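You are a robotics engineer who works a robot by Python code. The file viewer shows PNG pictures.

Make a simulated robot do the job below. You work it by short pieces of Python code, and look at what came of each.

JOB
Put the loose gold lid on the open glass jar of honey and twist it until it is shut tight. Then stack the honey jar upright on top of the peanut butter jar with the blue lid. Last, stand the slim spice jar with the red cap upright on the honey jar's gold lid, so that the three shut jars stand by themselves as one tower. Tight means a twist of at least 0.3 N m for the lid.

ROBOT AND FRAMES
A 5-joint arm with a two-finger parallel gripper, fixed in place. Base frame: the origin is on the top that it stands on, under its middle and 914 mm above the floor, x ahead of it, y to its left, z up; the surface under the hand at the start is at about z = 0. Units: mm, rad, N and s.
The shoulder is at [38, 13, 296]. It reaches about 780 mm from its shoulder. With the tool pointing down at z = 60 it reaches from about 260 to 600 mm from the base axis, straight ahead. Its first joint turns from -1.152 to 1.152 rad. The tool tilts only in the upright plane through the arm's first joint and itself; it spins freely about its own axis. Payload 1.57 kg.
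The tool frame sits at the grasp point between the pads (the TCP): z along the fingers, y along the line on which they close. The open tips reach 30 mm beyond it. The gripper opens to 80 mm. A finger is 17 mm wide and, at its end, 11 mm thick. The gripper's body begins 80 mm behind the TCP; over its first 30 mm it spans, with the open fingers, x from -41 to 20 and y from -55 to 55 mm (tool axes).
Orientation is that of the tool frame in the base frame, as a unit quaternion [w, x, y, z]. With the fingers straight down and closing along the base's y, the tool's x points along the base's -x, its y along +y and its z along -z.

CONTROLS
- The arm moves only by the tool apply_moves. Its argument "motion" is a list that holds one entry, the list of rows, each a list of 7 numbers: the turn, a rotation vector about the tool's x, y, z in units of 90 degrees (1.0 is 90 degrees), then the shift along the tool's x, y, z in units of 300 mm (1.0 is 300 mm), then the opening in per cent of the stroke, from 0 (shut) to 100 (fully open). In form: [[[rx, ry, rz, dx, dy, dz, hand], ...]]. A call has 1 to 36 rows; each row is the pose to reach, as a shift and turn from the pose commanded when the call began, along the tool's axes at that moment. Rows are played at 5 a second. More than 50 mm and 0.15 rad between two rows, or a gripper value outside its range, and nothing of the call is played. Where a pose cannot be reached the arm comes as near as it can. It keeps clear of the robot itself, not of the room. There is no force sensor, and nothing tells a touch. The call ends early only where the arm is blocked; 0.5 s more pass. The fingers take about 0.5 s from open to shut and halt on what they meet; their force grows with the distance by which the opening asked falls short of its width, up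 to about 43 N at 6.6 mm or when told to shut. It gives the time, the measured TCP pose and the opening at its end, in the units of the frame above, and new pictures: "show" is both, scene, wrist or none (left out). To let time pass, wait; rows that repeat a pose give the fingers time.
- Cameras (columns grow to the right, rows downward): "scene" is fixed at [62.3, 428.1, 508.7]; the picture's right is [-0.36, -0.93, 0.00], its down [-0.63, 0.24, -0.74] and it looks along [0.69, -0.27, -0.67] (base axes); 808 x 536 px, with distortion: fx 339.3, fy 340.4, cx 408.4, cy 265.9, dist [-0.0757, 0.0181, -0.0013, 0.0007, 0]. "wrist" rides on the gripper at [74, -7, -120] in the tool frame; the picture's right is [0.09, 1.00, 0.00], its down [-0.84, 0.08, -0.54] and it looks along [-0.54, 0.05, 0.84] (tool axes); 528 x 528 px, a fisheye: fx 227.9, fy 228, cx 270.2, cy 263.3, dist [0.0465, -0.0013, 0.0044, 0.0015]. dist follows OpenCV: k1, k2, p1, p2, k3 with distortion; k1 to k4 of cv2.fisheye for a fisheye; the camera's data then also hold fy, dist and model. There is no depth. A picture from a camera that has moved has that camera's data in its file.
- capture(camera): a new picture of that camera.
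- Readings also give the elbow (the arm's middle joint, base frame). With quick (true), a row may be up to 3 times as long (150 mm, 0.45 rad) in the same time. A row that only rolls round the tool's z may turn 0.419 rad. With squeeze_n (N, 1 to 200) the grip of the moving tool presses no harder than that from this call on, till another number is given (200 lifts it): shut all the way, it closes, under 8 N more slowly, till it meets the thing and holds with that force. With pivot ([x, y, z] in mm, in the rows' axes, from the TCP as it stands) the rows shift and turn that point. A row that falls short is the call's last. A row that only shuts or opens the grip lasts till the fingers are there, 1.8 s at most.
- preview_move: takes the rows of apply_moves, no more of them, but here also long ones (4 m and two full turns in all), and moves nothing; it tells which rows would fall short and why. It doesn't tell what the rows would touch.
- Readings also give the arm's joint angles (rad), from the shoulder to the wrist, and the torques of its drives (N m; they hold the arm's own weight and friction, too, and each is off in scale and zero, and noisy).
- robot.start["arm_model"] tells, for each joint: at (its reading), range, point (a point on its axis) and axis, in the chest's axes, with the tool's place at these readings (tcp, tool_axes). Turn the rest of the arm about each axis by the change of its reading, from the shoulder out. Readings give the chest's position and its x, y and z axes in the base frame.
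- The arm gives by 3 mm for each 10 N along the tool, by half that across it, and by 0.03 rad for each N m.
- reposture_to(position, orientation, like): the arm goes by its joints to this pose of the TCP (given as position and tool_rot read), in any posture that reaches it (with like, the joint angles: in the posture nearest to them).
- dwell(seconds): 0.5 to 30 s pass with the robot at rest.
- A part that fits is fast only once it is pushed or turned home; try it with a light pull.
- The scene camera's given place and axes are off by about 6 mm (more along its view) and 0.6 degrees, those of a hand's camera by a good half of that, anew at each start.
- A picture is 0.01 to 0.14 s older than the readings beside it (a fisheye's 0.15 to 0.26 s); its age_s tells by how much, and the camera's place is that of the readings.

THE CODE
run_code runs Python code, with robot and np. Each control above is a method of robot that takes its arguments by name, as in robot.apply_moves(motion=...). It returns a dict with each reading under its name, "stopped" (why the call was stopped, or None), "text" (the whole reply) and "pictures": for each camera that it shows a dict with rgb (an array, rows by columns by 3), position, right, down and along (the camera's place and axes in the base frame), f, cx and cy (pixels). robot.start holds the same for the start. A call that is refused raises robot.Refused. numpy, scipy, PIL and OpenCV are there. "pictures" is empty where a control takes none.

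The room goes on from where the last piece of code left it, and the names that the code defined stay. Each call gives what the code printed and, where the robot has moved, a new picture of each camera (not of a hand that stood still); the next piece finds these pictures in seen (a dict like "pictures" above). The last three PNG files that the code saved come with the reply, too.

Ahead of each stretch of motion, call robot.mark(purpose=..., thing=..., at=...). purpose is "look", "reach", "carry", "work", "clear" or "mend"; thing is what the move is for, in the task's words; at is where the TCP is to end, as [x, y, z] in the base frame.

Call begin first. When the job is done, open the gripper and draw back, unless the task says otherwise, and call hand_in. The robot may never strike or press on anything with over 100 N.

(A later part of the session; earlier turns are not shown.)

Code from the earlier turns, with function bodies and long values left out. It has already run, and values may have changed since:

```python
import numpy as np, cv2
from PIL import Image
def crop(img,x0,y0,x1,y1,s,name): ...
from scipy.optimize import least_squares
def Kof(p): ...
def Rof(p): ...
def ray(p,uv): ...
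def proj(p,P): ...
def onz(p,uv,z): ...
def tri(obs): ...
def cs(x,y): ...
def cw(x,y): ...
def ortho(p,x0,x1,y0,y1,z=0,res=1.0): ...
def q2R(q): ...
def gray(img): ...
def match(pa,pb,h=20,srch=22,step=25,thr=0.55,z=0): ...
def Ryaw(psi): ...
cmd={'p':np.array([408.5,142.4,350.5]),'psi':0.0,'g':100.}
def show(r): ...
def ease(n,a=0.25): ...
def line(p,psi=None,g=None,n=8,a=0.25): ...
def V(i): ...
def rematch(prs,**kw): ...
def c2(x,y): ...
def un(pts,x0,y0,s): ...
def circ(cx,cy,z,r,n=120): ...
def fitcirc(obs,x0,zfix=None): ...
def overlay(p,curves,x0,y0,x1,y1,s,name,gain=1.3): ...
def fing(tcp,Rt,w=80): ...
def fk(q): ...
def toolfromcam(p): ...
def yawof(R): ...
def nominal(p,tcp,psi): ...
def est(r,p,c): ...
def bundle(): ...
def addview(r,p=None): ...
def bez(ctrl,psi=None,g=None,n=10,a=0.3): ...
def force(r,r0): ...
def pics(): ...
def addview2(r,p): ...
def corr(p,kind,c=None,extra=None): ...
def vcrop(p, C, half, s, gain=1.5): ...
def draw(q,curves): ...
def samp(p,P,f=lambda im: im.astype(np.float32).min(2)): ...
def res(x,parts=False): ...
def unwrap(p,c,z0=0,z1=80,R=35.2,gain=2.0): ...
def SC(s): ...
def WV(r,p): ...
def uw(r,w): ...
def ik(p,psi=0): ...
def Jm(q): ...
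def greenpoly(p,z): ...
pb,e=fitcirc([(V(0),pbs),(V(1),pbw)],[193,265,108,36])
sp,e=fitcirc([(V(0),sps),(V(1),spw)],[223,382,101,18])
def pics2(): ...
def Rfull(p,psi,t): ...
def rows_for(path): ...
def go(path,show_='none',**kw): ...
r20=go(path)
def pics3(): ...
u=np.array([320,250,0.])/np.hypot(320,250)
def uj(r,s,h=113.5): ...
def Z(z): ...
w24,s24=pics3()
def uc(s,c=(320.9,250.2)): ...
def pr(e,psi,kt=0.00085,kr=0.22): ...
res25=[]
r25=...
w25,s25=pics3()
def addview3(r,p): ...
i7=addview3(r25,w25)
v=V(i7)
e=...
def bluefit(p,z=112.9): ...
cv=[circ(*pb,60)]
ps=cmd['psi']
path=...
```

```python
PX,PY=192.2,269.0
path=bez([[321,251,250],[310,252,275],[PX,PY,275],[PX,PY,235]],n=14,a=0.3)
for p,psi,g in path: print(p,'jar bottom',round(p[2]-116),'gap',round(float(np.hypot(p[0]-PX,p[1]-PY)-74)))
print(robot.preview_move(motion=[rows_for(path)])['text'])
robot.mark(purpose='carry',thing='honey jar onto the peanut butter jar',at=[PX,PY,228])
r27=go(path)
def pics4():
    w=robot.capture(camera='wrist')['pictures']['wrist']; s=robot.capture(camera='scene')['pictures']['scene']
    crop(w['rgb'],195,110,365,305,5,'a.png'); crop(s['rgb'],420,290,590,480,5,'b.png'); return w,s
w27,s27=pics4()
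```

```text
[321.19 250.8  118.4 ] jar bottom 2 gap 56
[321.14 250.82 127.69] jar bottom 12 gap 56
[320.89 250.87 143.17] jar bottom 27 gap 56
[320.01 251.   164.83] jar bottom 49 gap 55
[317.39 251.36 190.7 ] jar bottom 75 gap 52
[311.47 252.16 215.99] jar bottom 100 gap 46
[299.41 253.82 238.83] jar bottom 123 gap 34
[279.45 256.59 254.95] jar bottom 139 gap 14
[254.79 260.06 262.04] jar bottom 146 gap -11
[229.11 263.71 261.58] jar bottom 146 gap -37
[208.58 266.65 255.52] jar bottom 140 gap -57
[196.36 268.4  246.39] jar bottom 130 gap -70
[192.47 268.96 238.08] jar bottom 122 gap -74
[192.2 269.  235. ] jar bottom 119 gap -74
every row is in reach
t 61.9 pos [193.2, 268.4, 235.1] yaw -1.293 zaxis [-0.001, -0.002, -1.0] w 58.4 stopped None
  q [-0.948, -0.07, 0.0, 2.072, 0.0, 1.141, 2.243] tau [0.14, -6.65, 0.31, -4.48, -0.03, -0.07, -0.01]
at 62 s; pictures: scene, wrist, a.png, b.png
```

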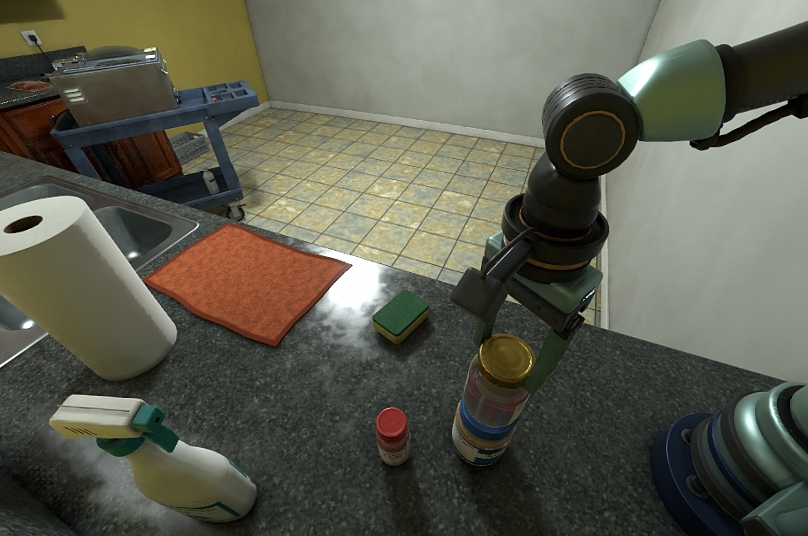

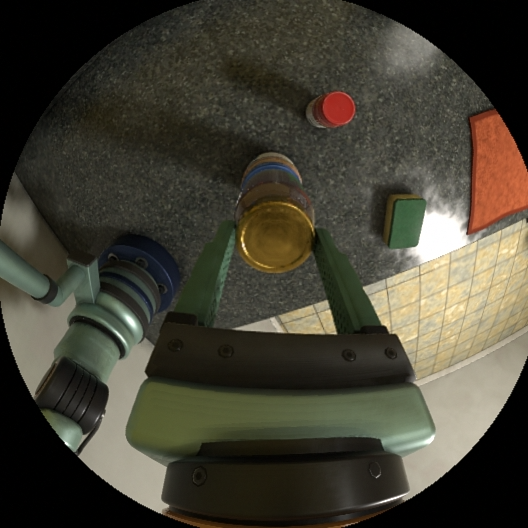

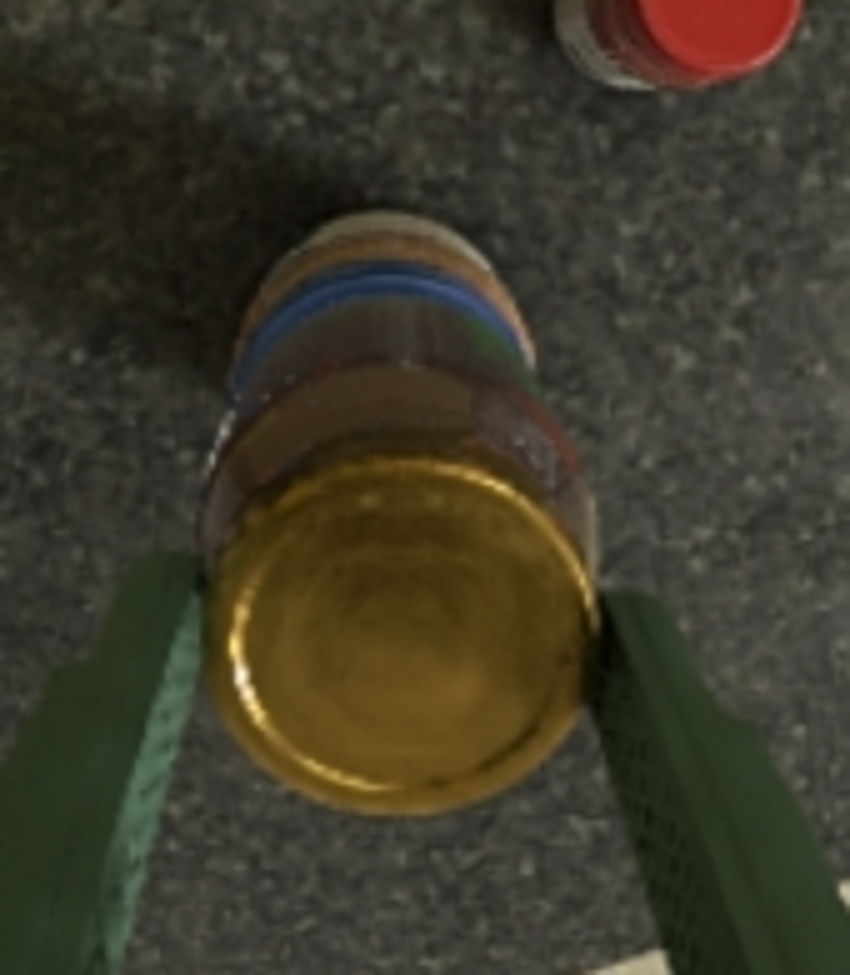

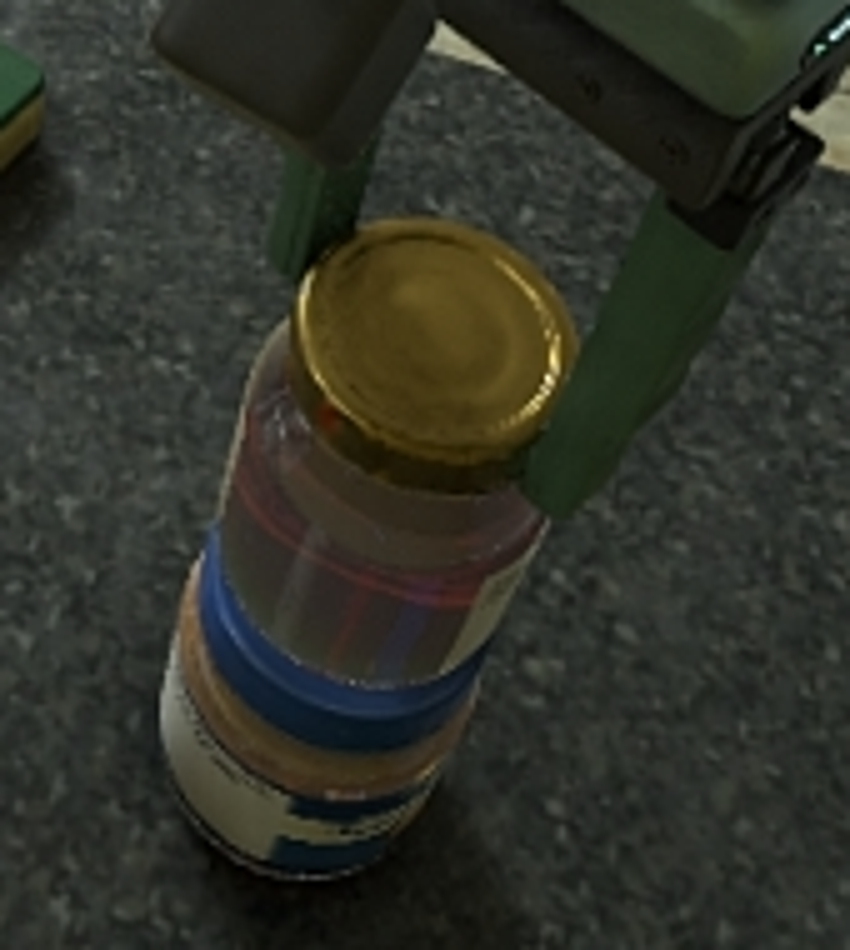

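```python
i8=addview3(r27,w27)
rematch([(0,i8),(1,i8),(i7,i8)],thr=0.65,srch=8,step=15); bundle()
v=V(i8); print(v['tcp'],v['Rt'][:,2]*1000)
zt=v['tcp'][2]-18
e5=un([(208,640),(235,735),(300,792),(395,815),(490,793),(565,735),(600,640),(575,545),(510,480),(410,455),(320,475),(240,540)],195,110,5)
l,e=fitcirc([(v,e5)],[192,269,zt,28.6],zfix=zt); print('lid wrist',l,e)
es=un([(297,305),(325,255),(370,225),(425,217),(490,232),(545,275),(578,340),(500,455),(440,462),(375,438),(320,385)],420,290,5)
print('lid scene',fitcirc([(V(0),es)],[192,269,zt,28.6],zfix=zt))
def redfit(p,z=103):
    o=ortho(p,190,255,355,420,z,res=0.2).astype(float)
    m=((o[...,0]>o[...,1]*2.4)&(o[...,0]>70)).astype(np.uint8); m=cv2.morphologyEx(m,cv2.MORPH_OPEN,np.ones((9,9)))
    c=max(cv2.findContours(m,cv2.RETR_EXTERNAL,cv2.CHAIN_APPROX_NONE)[0],key=cv2.contourArea)[:,0]
    P=np.c_[190+c[:,0]/5,419.8-c[:,1]/5]; d=p['position'][:2]-sp[:2]; d/=np.linalg.norm(d)
    P=P[(P-sp[:2])@d<2]
    s=least_squares(lambda x:np.linalg.norm(P-x[:2],axis=1)-x[2],[222,387,19]); return s.x
for i in (0,1,5,i8): print(i,redfit(V(i)),redfit(V(i),101.5))
cv=[circ(192,268.7,112.4,34.5,60),circ(l[0],l[1],v['tcp'][2]-116+4,34,60),circ(l[0],l[1],zt,28.8,60)]
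Image.fromarray(np.hstack([draw(vcrop(p,[192,269,160],75,5),cv) for p in (SC(s27),v)])).save('a.png')
```

```text
(0, 8) 377; (1, 8) 337; (7, 8) 208; 
scene [  0.65   0.99  -9.82   6.12  -5.79 -11.38] [0.85 0.41 1.01 0.2  1.64 1.49]
wrist [-3.09  2.79 -6.44  8.44 -3.25 -4.11] [0.33 0.29 0.54 0.87 1.78 2.52]
z0,finger [ 0.05 -0.34  1.21  0.34]
  1 [-1.43  0.62 -0.91 -3.23  0.45  0.72]
  2 [  0.28   0.59  -0.05  -0.54  -0.71 -20.77]
  3 [  0.58   0.59   0.96  -1.6    1.02 -12.48]
  4 [ 0.84  0.22 -0.38 -1.61  2.17 -0.02]
  5 [-0.23  0.14  1.02 -1.31 -0.46 -0.36]
  6 [-0.54 -0.59 -0.18 -0.77 -0.84  1.25]
  7 [-0.26 -0.86 -0.87  0.1   0.11  6.7 ]
  8 [ 0.84 -0.72  0.18 -0.12 -0.83 -0.64]
rms [0.12, 0.16, 0.18, 0.11, 0.09, 0.17, 0.18, 0.2, 0.17, 0.13, 0.13, 0.17, 0.14, 0.12, 0.12, 0.35, 0.13, 0.16, 0.13, 0.14, 0.16, 0.12] [array([-0.1 ,  0.3 ,  0.1 , -0.34]), array([-0.26, -0.78, -0.77,  0.08]), array([-0.26, -0.52, -0.35, -0.17])]
[193.72 267.57 235.6 ] [   -0.14    -1.46 -1000.  ]
lid wrist [194.33 268.23 217.6   28.59] 0.3648828420656649
lid scene (array([192.79, 268.46, 217.6 ,  28.54]), np.float64(0.4339543054834934))
0 [221.46 387.92  16.49] [222.07 387.76  16.55]
1 [222.69 387.35  16.99] [222.27 388.28  17.13]
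5 [222.66 387.29  16.41] [220.58 388.53  16.72]
8 [222.27 387.6   16.59] [222.56 387.83  16.73]
at 62 s; pictures: a.png
```

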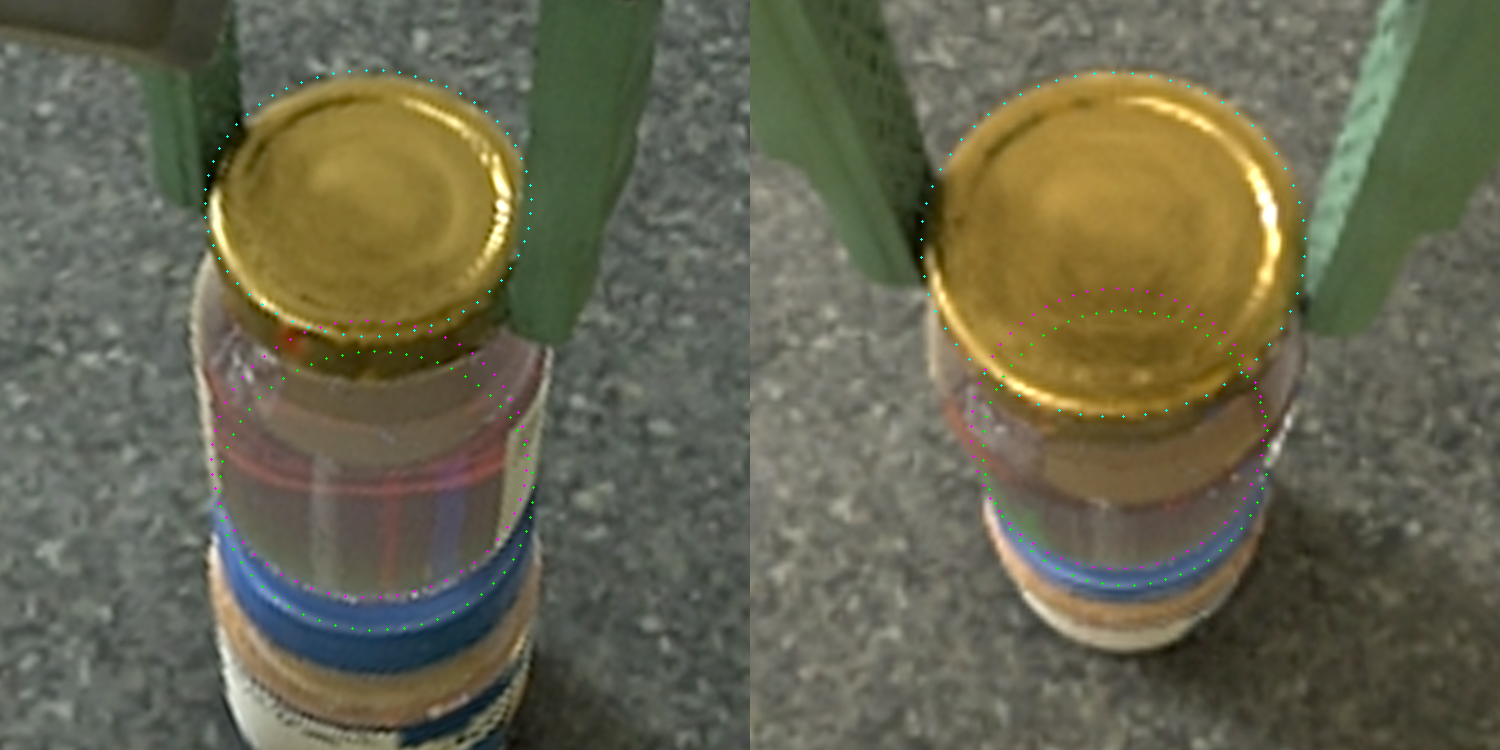

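```python
PX,PY=190.6,269.4
r28=go(bez([[PX,PY,233],[PX,PY,231],[PX,PY,226.8]],n=4,a=0.5))
print('force by the hand',force(r28,r27),fk(r28['joint angles'])[0])
w28,s28=pics4()
```

```text
t 63.0 pos [190.8, 268.4, 230.7] yaw -1.293 zaxis [0.002, -0.001, -1.0] w 58.4 stopped None
  q [-0.951, -0.065, 0.0, 2.087, 0.0, 1.121, 2.244] tau [-0.1, -3.99, 0.24, -3.42, -0.02, -0.14, -0.01]
force by the hand [ 0.98  2.63 -8.38] [191.31 268.09 229.28]
at 63 s; pictures: scene, wrist, a.png, b.png
```

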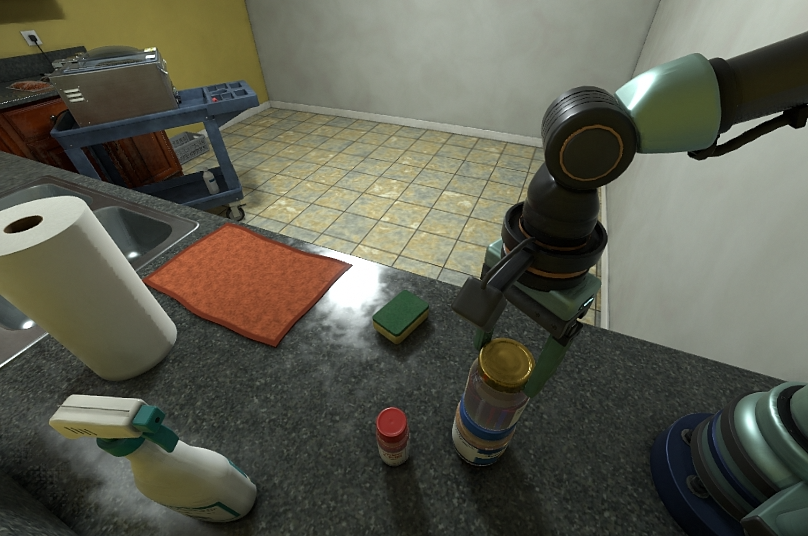

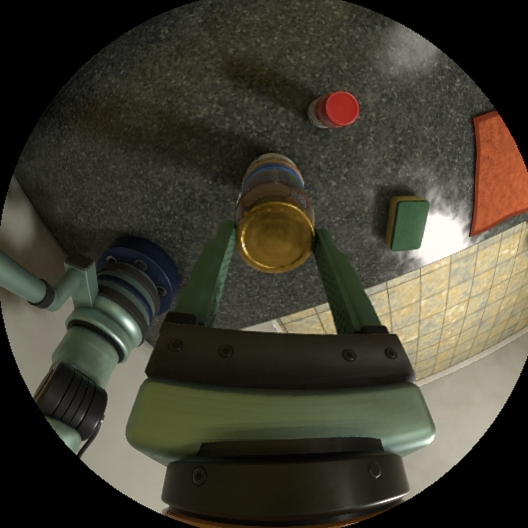

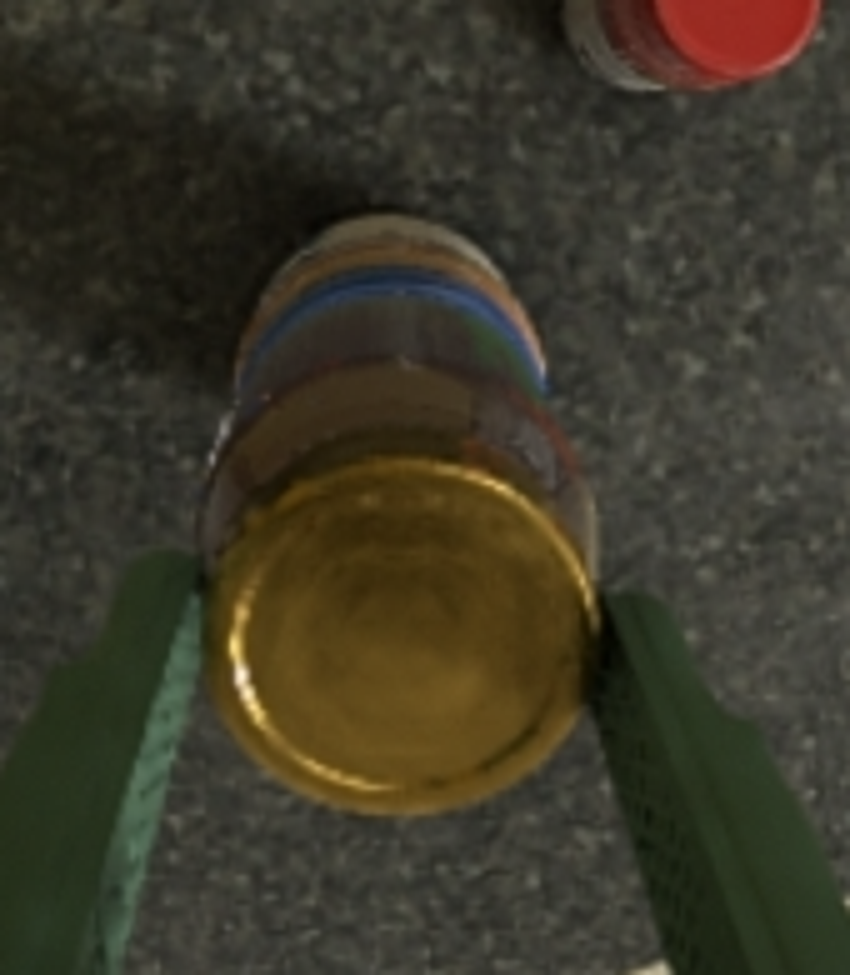

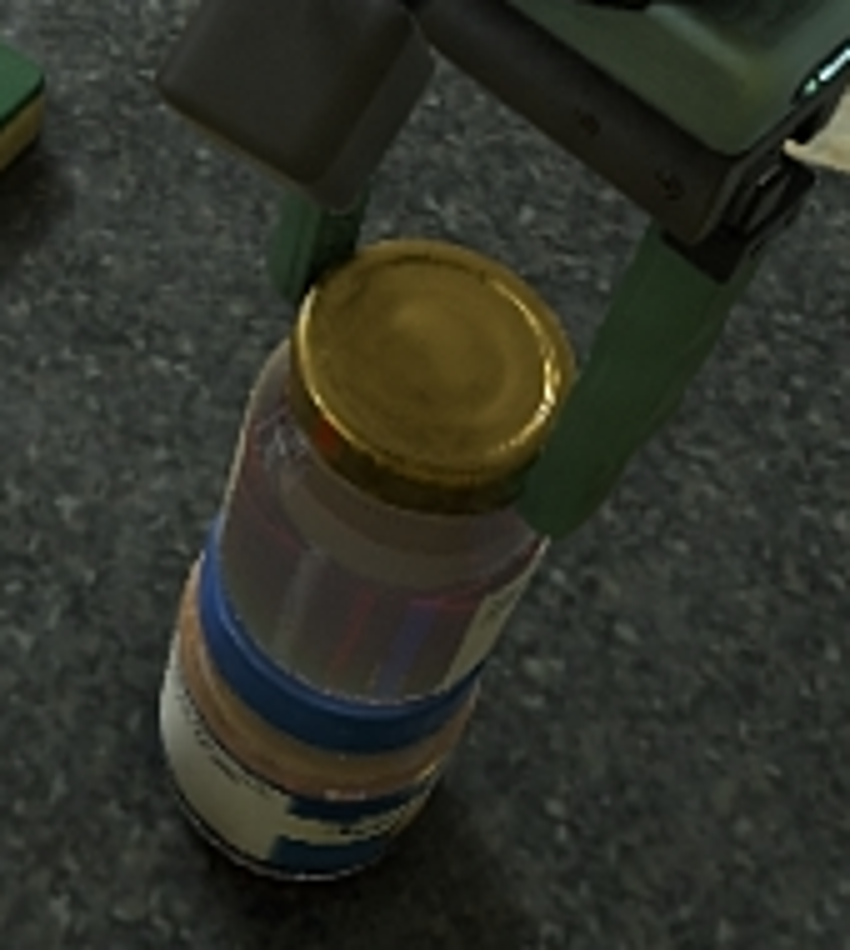

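```python
ps=cmd['psi']
robot.mark(purpose='clear',thing='honey jar',at=[PX,PY,250])
r29=go([(np.array([PX,PY,228.3]),ps,0.),(np.array([PX,PY,228.3]),ps,95.)])
SX,SY=221.5,388.7
path=bez([[PX,PY,290],[205,330,285],[SX,SY+5,260],[SX,SY,200],[SX,SY,115]],g=95,n=15,a=0.3)
path=[(p,psi,95. if k<7 else max(75.,95.-5*(k-6))) for k,(p,psi,g) in enumerate(path)]
for p,psi,g in path:
    Rt=Ryaw(psi); c=np.array([192,268.7]); dm=1e9
    for sy in(1,-1):
        for x in (-8.5,0,8.5):
            for y in (g*.4,g*.4+14):
                dm=min(dm,np.linalg.norm((p+Rt@[x,sy*y,0])[:2]-c))
    db=min(np.linalg.norm((p+Rt@[x,y,0])[:2]-c) for x in np.linspace(-41,20,9) for y in np.linspace(-58,58,13))
    print(p,g,'tips z',round(p[2]-30.5),'finger r',round(dm),'body z',round(p[2]+80),'body r',round(db))
print(robot.preview_move(motion=[rows_for(path)])['text'])
```

```text
t 63.8 pos [190.9, 268.5, 230.8] yaw -1.293 zaxis [0.002, -0.001, -1.0] w 76.5 stopped None
  q [-0.951, -0.065, 0.0, 2.086, 0.0, 1.122, 2.244] tau [-0.09, -4.59, 0.37, -3.3, -0.05, 0.07, -0.02]
[190.61 269.45 231.1 ] 95.0 tips z 201 finger r 37 body z 311 body r 2
[190.82 270.31 239.47] 95.0 tips z 209 finger r 37 body z 319 body r 1
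[191.88 274.74 252.66] 95.0 tips z 222 finger r 37 body z 333 body r 3
[195.15 288.21 266.18] 95.0 tips z 236 finger r 31 body z 346 body r 1
[201.01 311.96 271.1 ] 95.0 tips z 241 finger r 35 body z 351 body r 2
[206.99 335.69 265.46] 95.0 tips z 235 finger r 52 body z 345 body r 20
[212.32 356.33 252.13] 95.0 tips z 222 finger r 70 body z 332 body r 38
[216.45 371.88 232.8 ] 90.0 tips z 202 finger r 84 body z 313 body r 52
[219.16 381.58 209.73] 85.0 tips z 179 finger r 93 body z 290 body r 60
[220.63 386.5  185.04] 80.0 tips z 155 finger r 98 body z 265 body r 64
[221.29 388.38 159.88] 75.0 tips z 129 finger r 100 body z 240 body r 66
[221.46 388.73 140.25] 75.0 tips z 110 finger r 100 body z 220 body r 66
[221.5  388.72 126.22] 75.0 tips z 96 finger r 100 body z 206 body r 66
[221.5  388.7  117.81] 75.0 tips z 87 finger r 100 body z 198 body r 66
[221.5 388.7 115. ] 75.0 tips z 84 finger r 100 body z 195 body r 66
every row is in reach
at 64 s; pictures: scene, wrist
```

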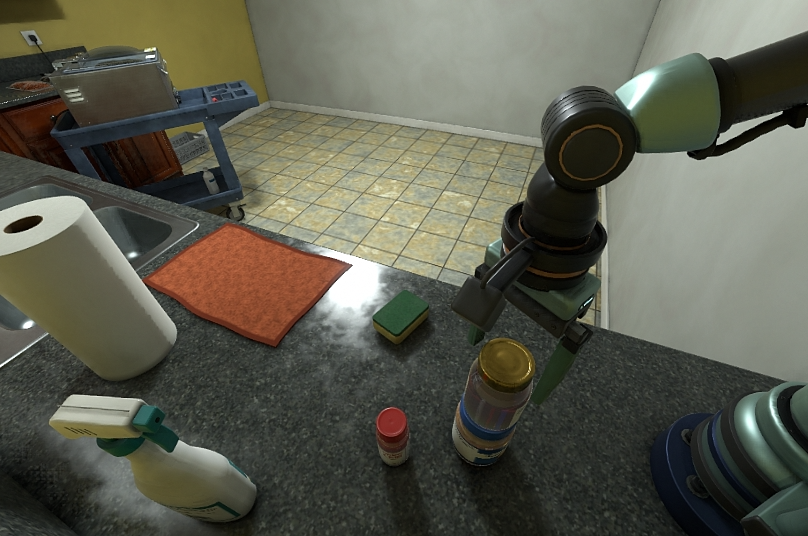

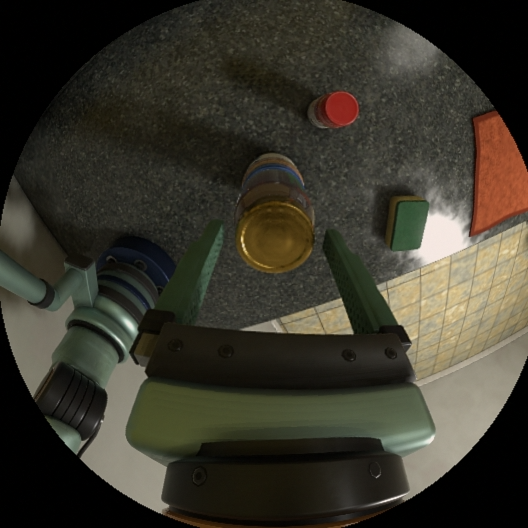

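```python
path=[(p-[0,0,1.0*k/14],psi,g) for k,(p,psi,g) in enumerate(path)]
robot.mark(purpose='reach',thing='spice jar with the red cap',at=[SX,SY,114])
r30=go(path)
w30=robot.capture(camera='wrist')['pictures']['wrist']
v=WV(r30,w30); print(fk(r30['joint angles'])[0],v['tcp'])
overlay(v,[circ(v['tcp'][0],v['tcp'][1],103,19,50),fing(v['tcp'],v['Rt'],62)],195,165,365,305,6,'a.png');
```

```text
t 67.3 pos [221.8, 388.6, 113.2] yaw -1.297 zaxis [-0.0, 0.003, -1.0] w 60.3 stopped None
  q [-1.052, 0.56, 0.0, 1.696, 0.0, 0.883, 2.347] tau [-0.18, -9.13, 0.26, -2.69, -0.01, -0.03, 0.0]
[221.59 388.1  113.77] [221.61 388.09 113.73]
at 67 s; pictures: scene, wrist, a.png
```

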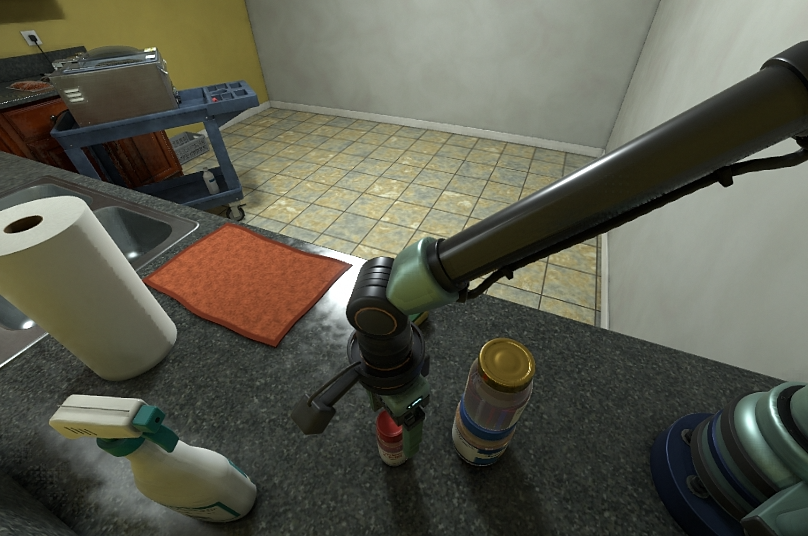

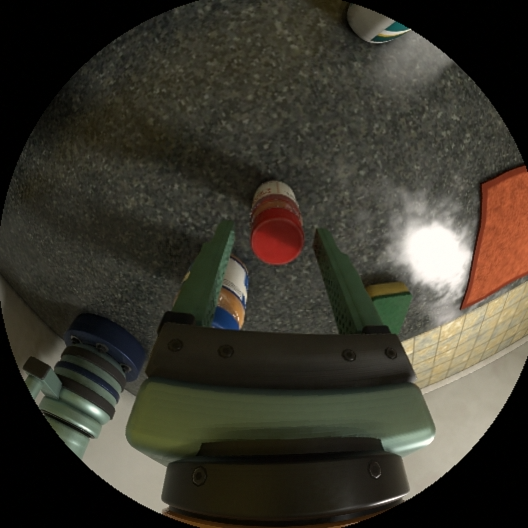

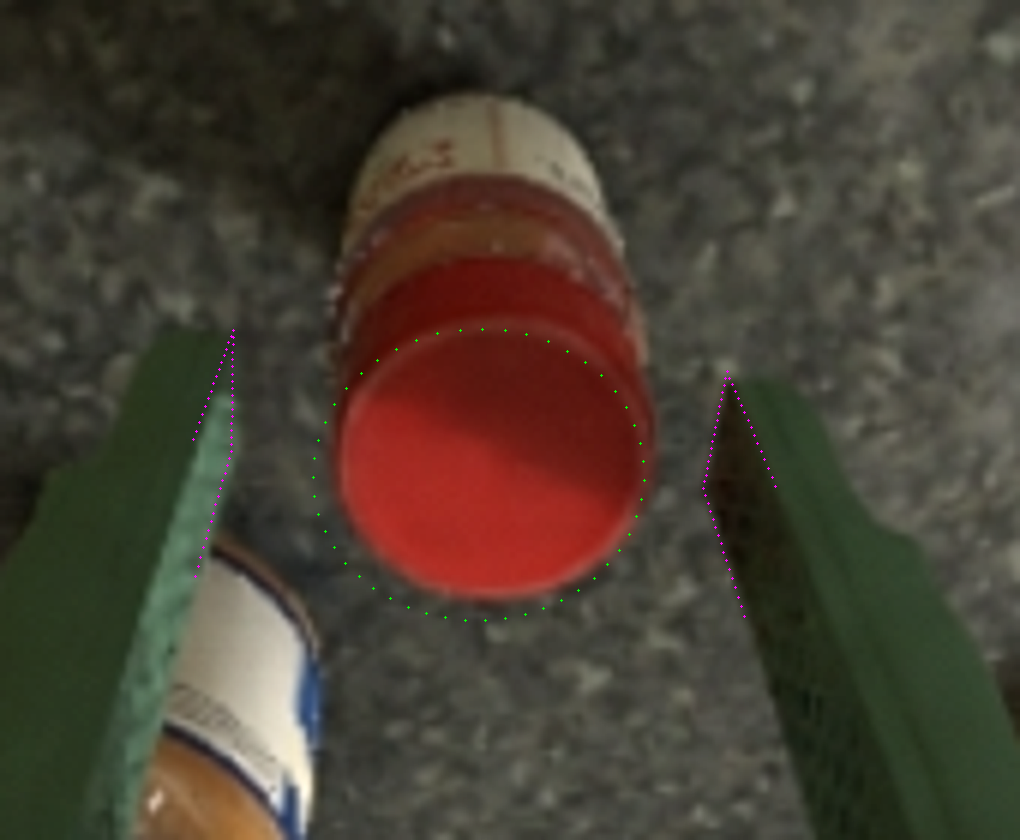

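```python
SX,SY=SX+1.0,SY+1.7
ps=cmd['psi']
r31=go([(np.array([SX,SY,114.]),ps,62.),(np.array([SX,SY,114.]),ps,0.)],squeeze_n=25)
w31=robot.capture(camera='wrist')['pictures']['wrist']
v=WV(r31,w31); print(fk(r31['joint angles'])[0],v['tcp'])
overlay(v,[circ(v['tcp'][0],v['tcp'][1],103,18.3,50),circ(v['tcp'][0],v['tcp'][1],4,21,50)],195,165,365,305,6,'a.png');
```

```text
t 68.4 pos [220.9, 388.8, 113.8] yaw -1.294 zaxis [0.0, 0.0, -1.0] w 38.6 stopped None
  q [-1.052, 0.564, 0.0, 1.689, 0.0, 0.888, 2.346] tau [-0.28, -8.68, 0.27, -3.07, -0.03, -0.03, 0.03]
[222.04 388.88 113.89] [221.44 388.82 114.18]
at 68 s; pictures: scene, wrist, a.png
```

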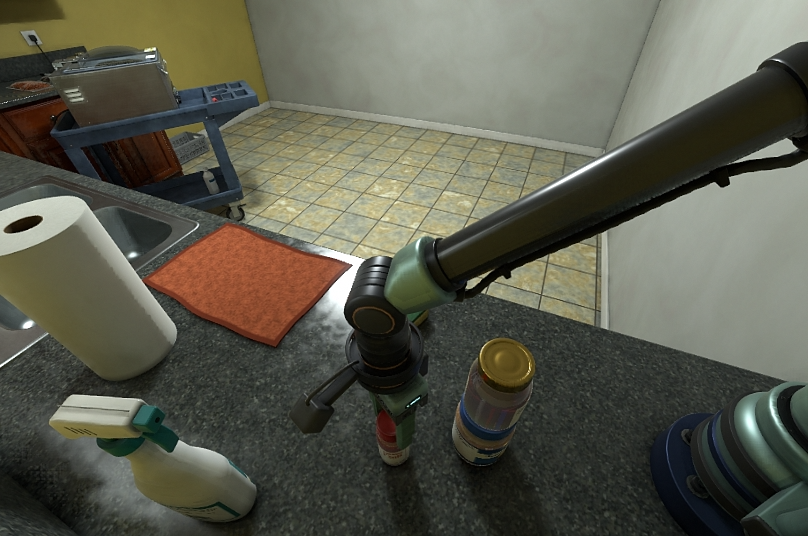

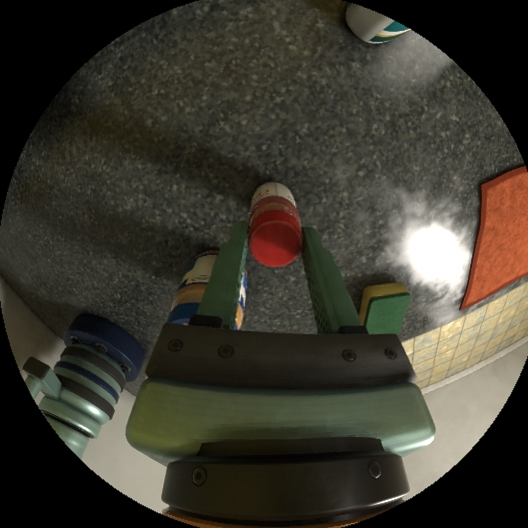

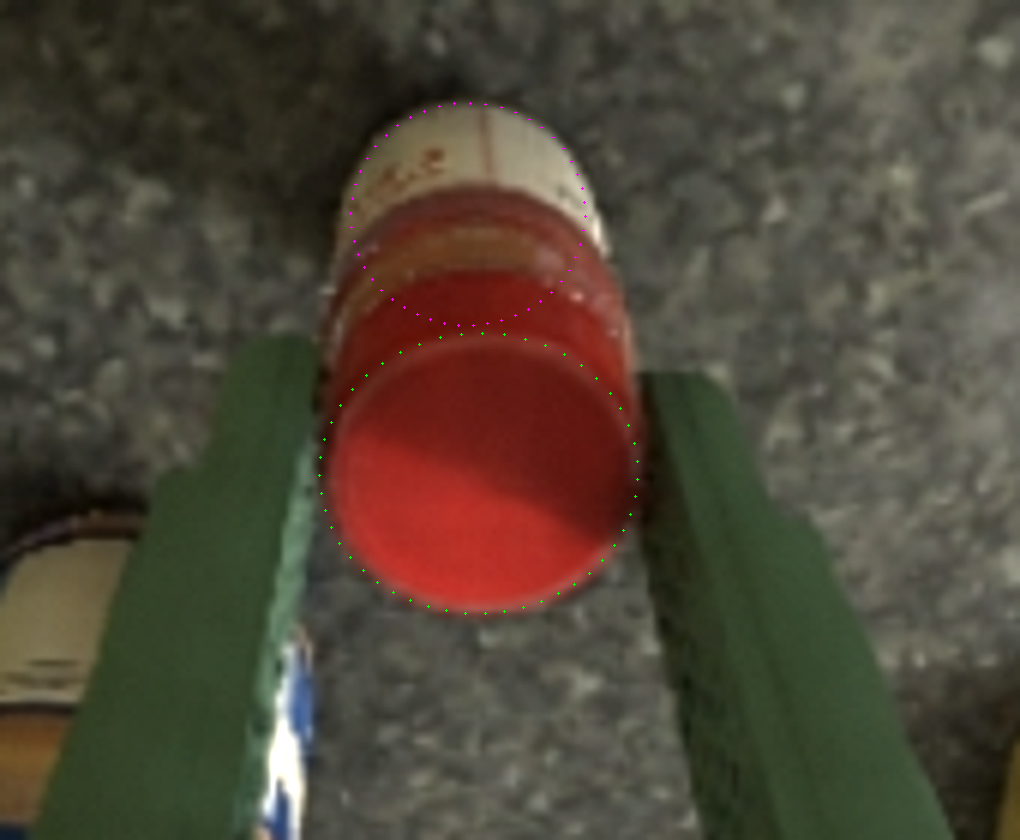

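```python
TX,TY=191.2,269.8
path=bez([[SX,SY+4,300],[SX,SY,380],[TX,TY,385],[TX,TY,334]],n=17,a=0.3)
for p,psi,g in path: print(p,'jar bottom',round(p[2]-114),'gap',round(float(np.hypot(p[0]-192,p[1]-269)-57)))
print(robot.preview_move(motion=[rows_for(path)])['text'])
robot.mark(purpose='carry',thing='spice jar onto the gold lid',at=[TX,TY,326])
r32=go(path)
def pics5():
    w=robot.capture(camera='wrist')['pictures']['wrist']; s=robot.capture(camera='scene')['pictures']['scene']
    crop(w['rgb'],205,130,345,290,6,'a.png'); crop(s['rgb'],430,230,630,480,4,'b.png'); return w,s
w32,s32=pics5()
```

```text
[222.5  390.46 116.83] jar bottom 3 gap 68
[222.5  390.63 125.33] jar bottom 11 gap 68
[222.49 390.89 139.49] jar bottom 25 gap 69
[222.47 391.12 159.31] jar bottom 45 gap 69
[222.37 391.09 184.8 ] jar bottom 71 gap 69
[222.1  390.34 213.68] jar bottom 100 gap 68
[221.54 388.37 242.5 ] jar bottom 128 gap 66
[220.53 384.47 271.1 ] jar bottom 157 gap 62
[218.76 377.54 299.07] jar bottom 185 gap 55
[215.83 365.96 325.31] jar bottom 211 gap 43
[211.25 347.94 347.24] jar bottom 233 gap 24
[204.99 323.39 360.68] jar bottom 247 gap -1
[198.72 298.93 362.43] jar bottom 248 gap -26
[194.13 281.13 355.49] jar bottom 241 gap -45
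[191.82 272.18 344.96] jar bottom 231 gap -54
[191.24 269.94 336.83] jar bottom 223 gap -56
[191.2 269.8 334. ] jar bottom 220 gap -56
every row is in reach
t 72.1 pos [192.9, 268.2, 336.8] yaw -1.294 zaxis [0.0, 0.0, -1.0] w 38.6 stopped None
  q [-0.949, -0.14, 0.0, 1.799, 0.0, 1.48, 2.244] tau [-0.38, -4.44, 0.4, -3.65, -0.05, -0.02, 0.02]
at 72 s; pictures: scene, wrist, a.png, b.png
```

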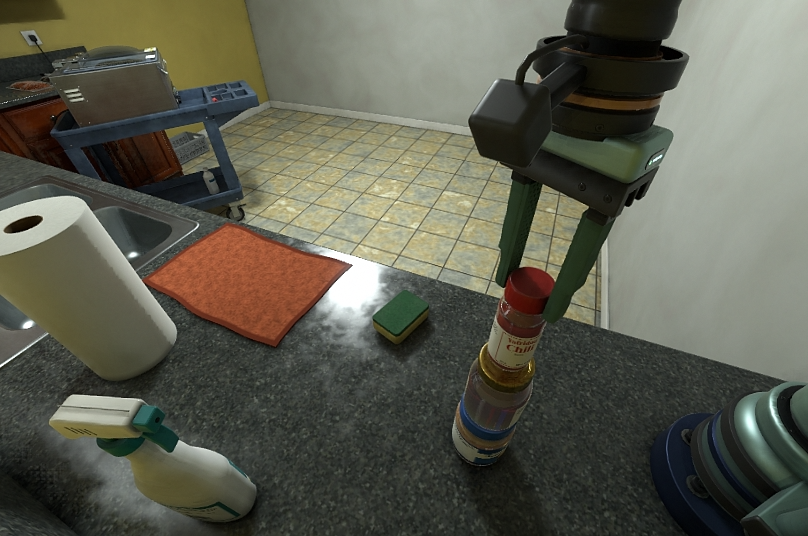

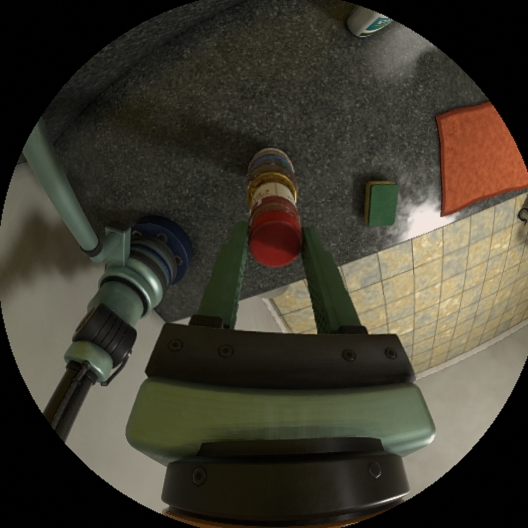

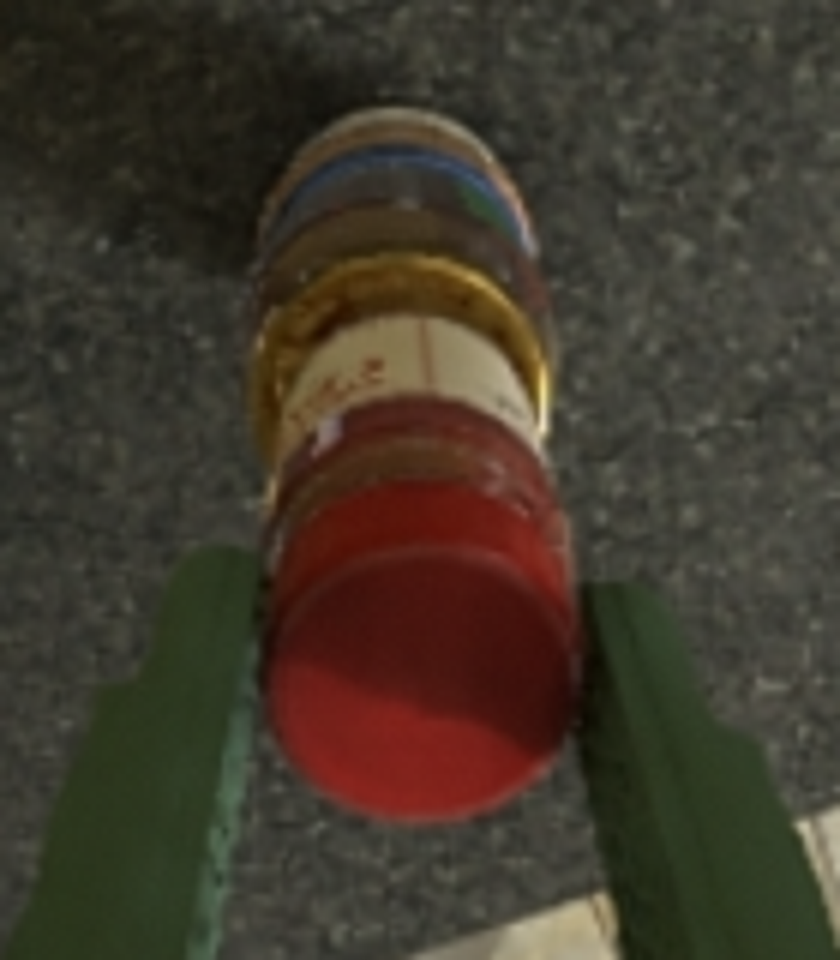

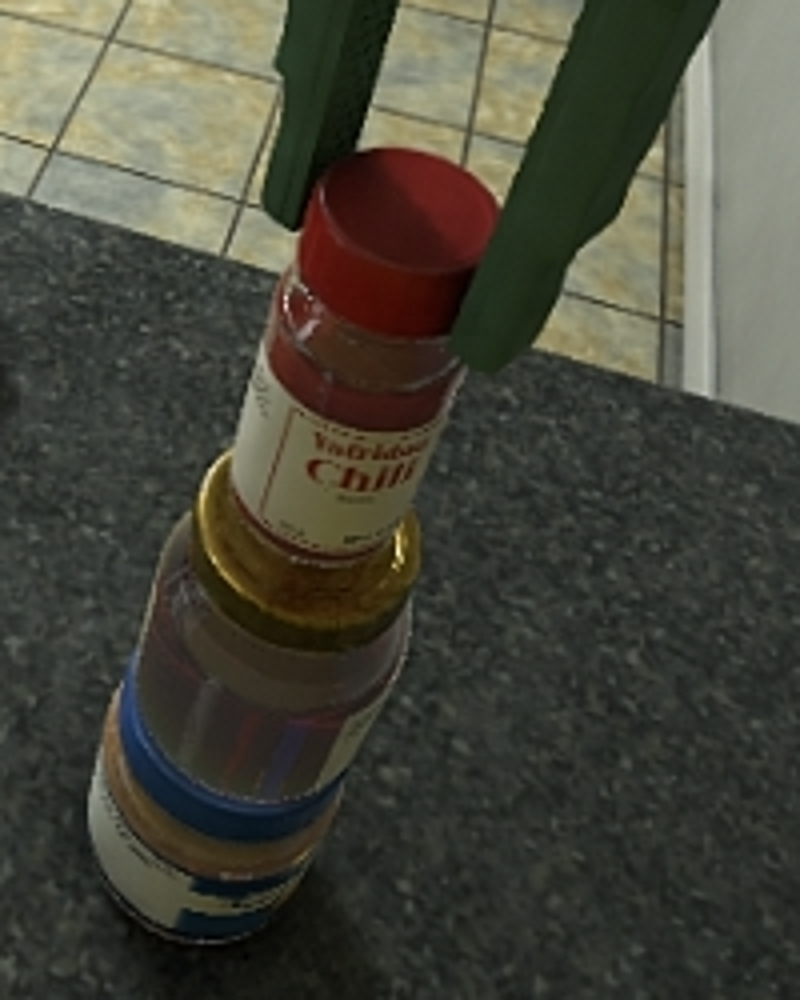

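```python
v=WV(r32,w32); print(fk(r32['joint angles'])[0],v['tcp'])
g5=un([(250,400),(262,335),(310,280),(400,251),(480,272),(535,330),(551,400),(258,450)],205,130,6)
gl,e=fitcirc([(v,g5)],[192,269,212,28.8],zfix=211.5); print('gold lid',gl,e,'offset from tcp',gl[:2]-v['tcp'][:2])
gs=un([(228,452),(200,490),(200,540),(235,590),(300,618),(370,610),(412,575),(420,535)],430,230,4)
print('gold scene',fitcirc([(V(0),gs)],[192,269,212,28.8],zfix=211.5))
zc=v['tcp'][2]-11
cs_=un([(320,190),(345,158),(395,147),(450,162),(490,192),(455,270),(400,268),(350,245),(325,215)],430,230,4)
print('cap scene',fitcirc([(V(0),cs_)],[192,269,zc,18],zfix=zc))
cv=[circ(*gl,60),circ(v['tcp'][0],v['tcp'][1],v['tcp'][2]-111,20.5,50),circ(v['tcp'][0],v['tcp'][1],zc,18.3,50)]
Image.fromarray(np.hstack([draw(vcrop(p,[192,269,250],70,5),cv) for p in (SC(s32),v)])).save('a.png')
```

```text
[193.13 269.51 336.6 ] [192.74 269.06 337.21]
gold lid [191.53 269.02 212.    28.73] 0.14257824261477825 offset from tcp [-1.21 -0.03]
gold scene (array([192.09, 268.87, 212.  ,  27.93]), np.float64(0.5744333351165432))
cap scene (array([192.08, 271.09, 326.21,  17.45]), np.float64(0.1859466791837653))
at 72 s; pictures: a.png
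```

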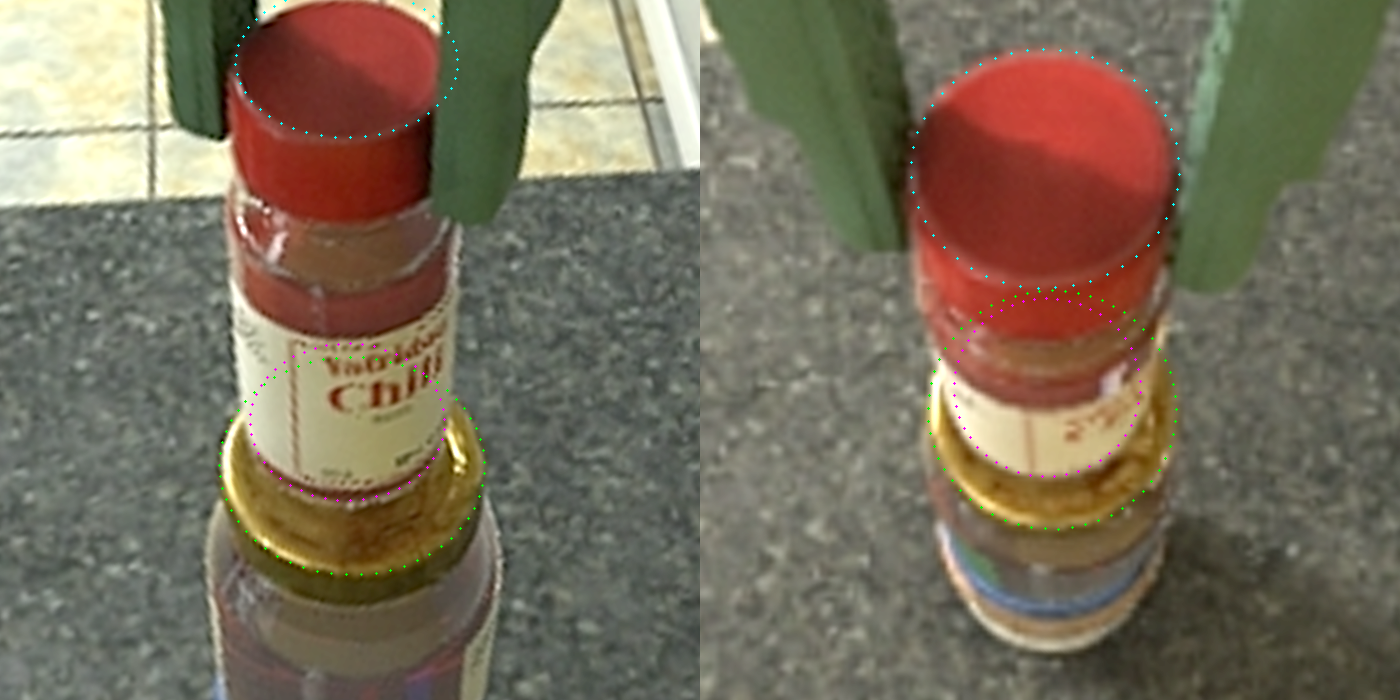

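```python
TX,TY=TX-1.3,TY-0.3
r33=go(bez([[TX,TY,331],[TX,TY,328],[TX,TY,322.8]],n=5,a=0.5))
print('force by the hand',force(r33,r32),fk(r33['joint angles'])[0])
w33,s33=pics5()
```

```text
t 73.3 pos [190.0, 270.9, 326.4] yaw -1.294 zaxis [0.001, 0.002, -1.0] w 38.6 stopped None
  q [-0.958, -0.143, 0.0, 1.834, 0.0, 1.447, 2.251] tau [-0.34, -2.3, 0.32, -2.29, -0.03, -0.05, 0.04]
force by the hand [ 0.95  1.14 -6.36] [190.24 270.58 326.86]
at 73 s; pictures: scene, wrist, a.png, b.png
```

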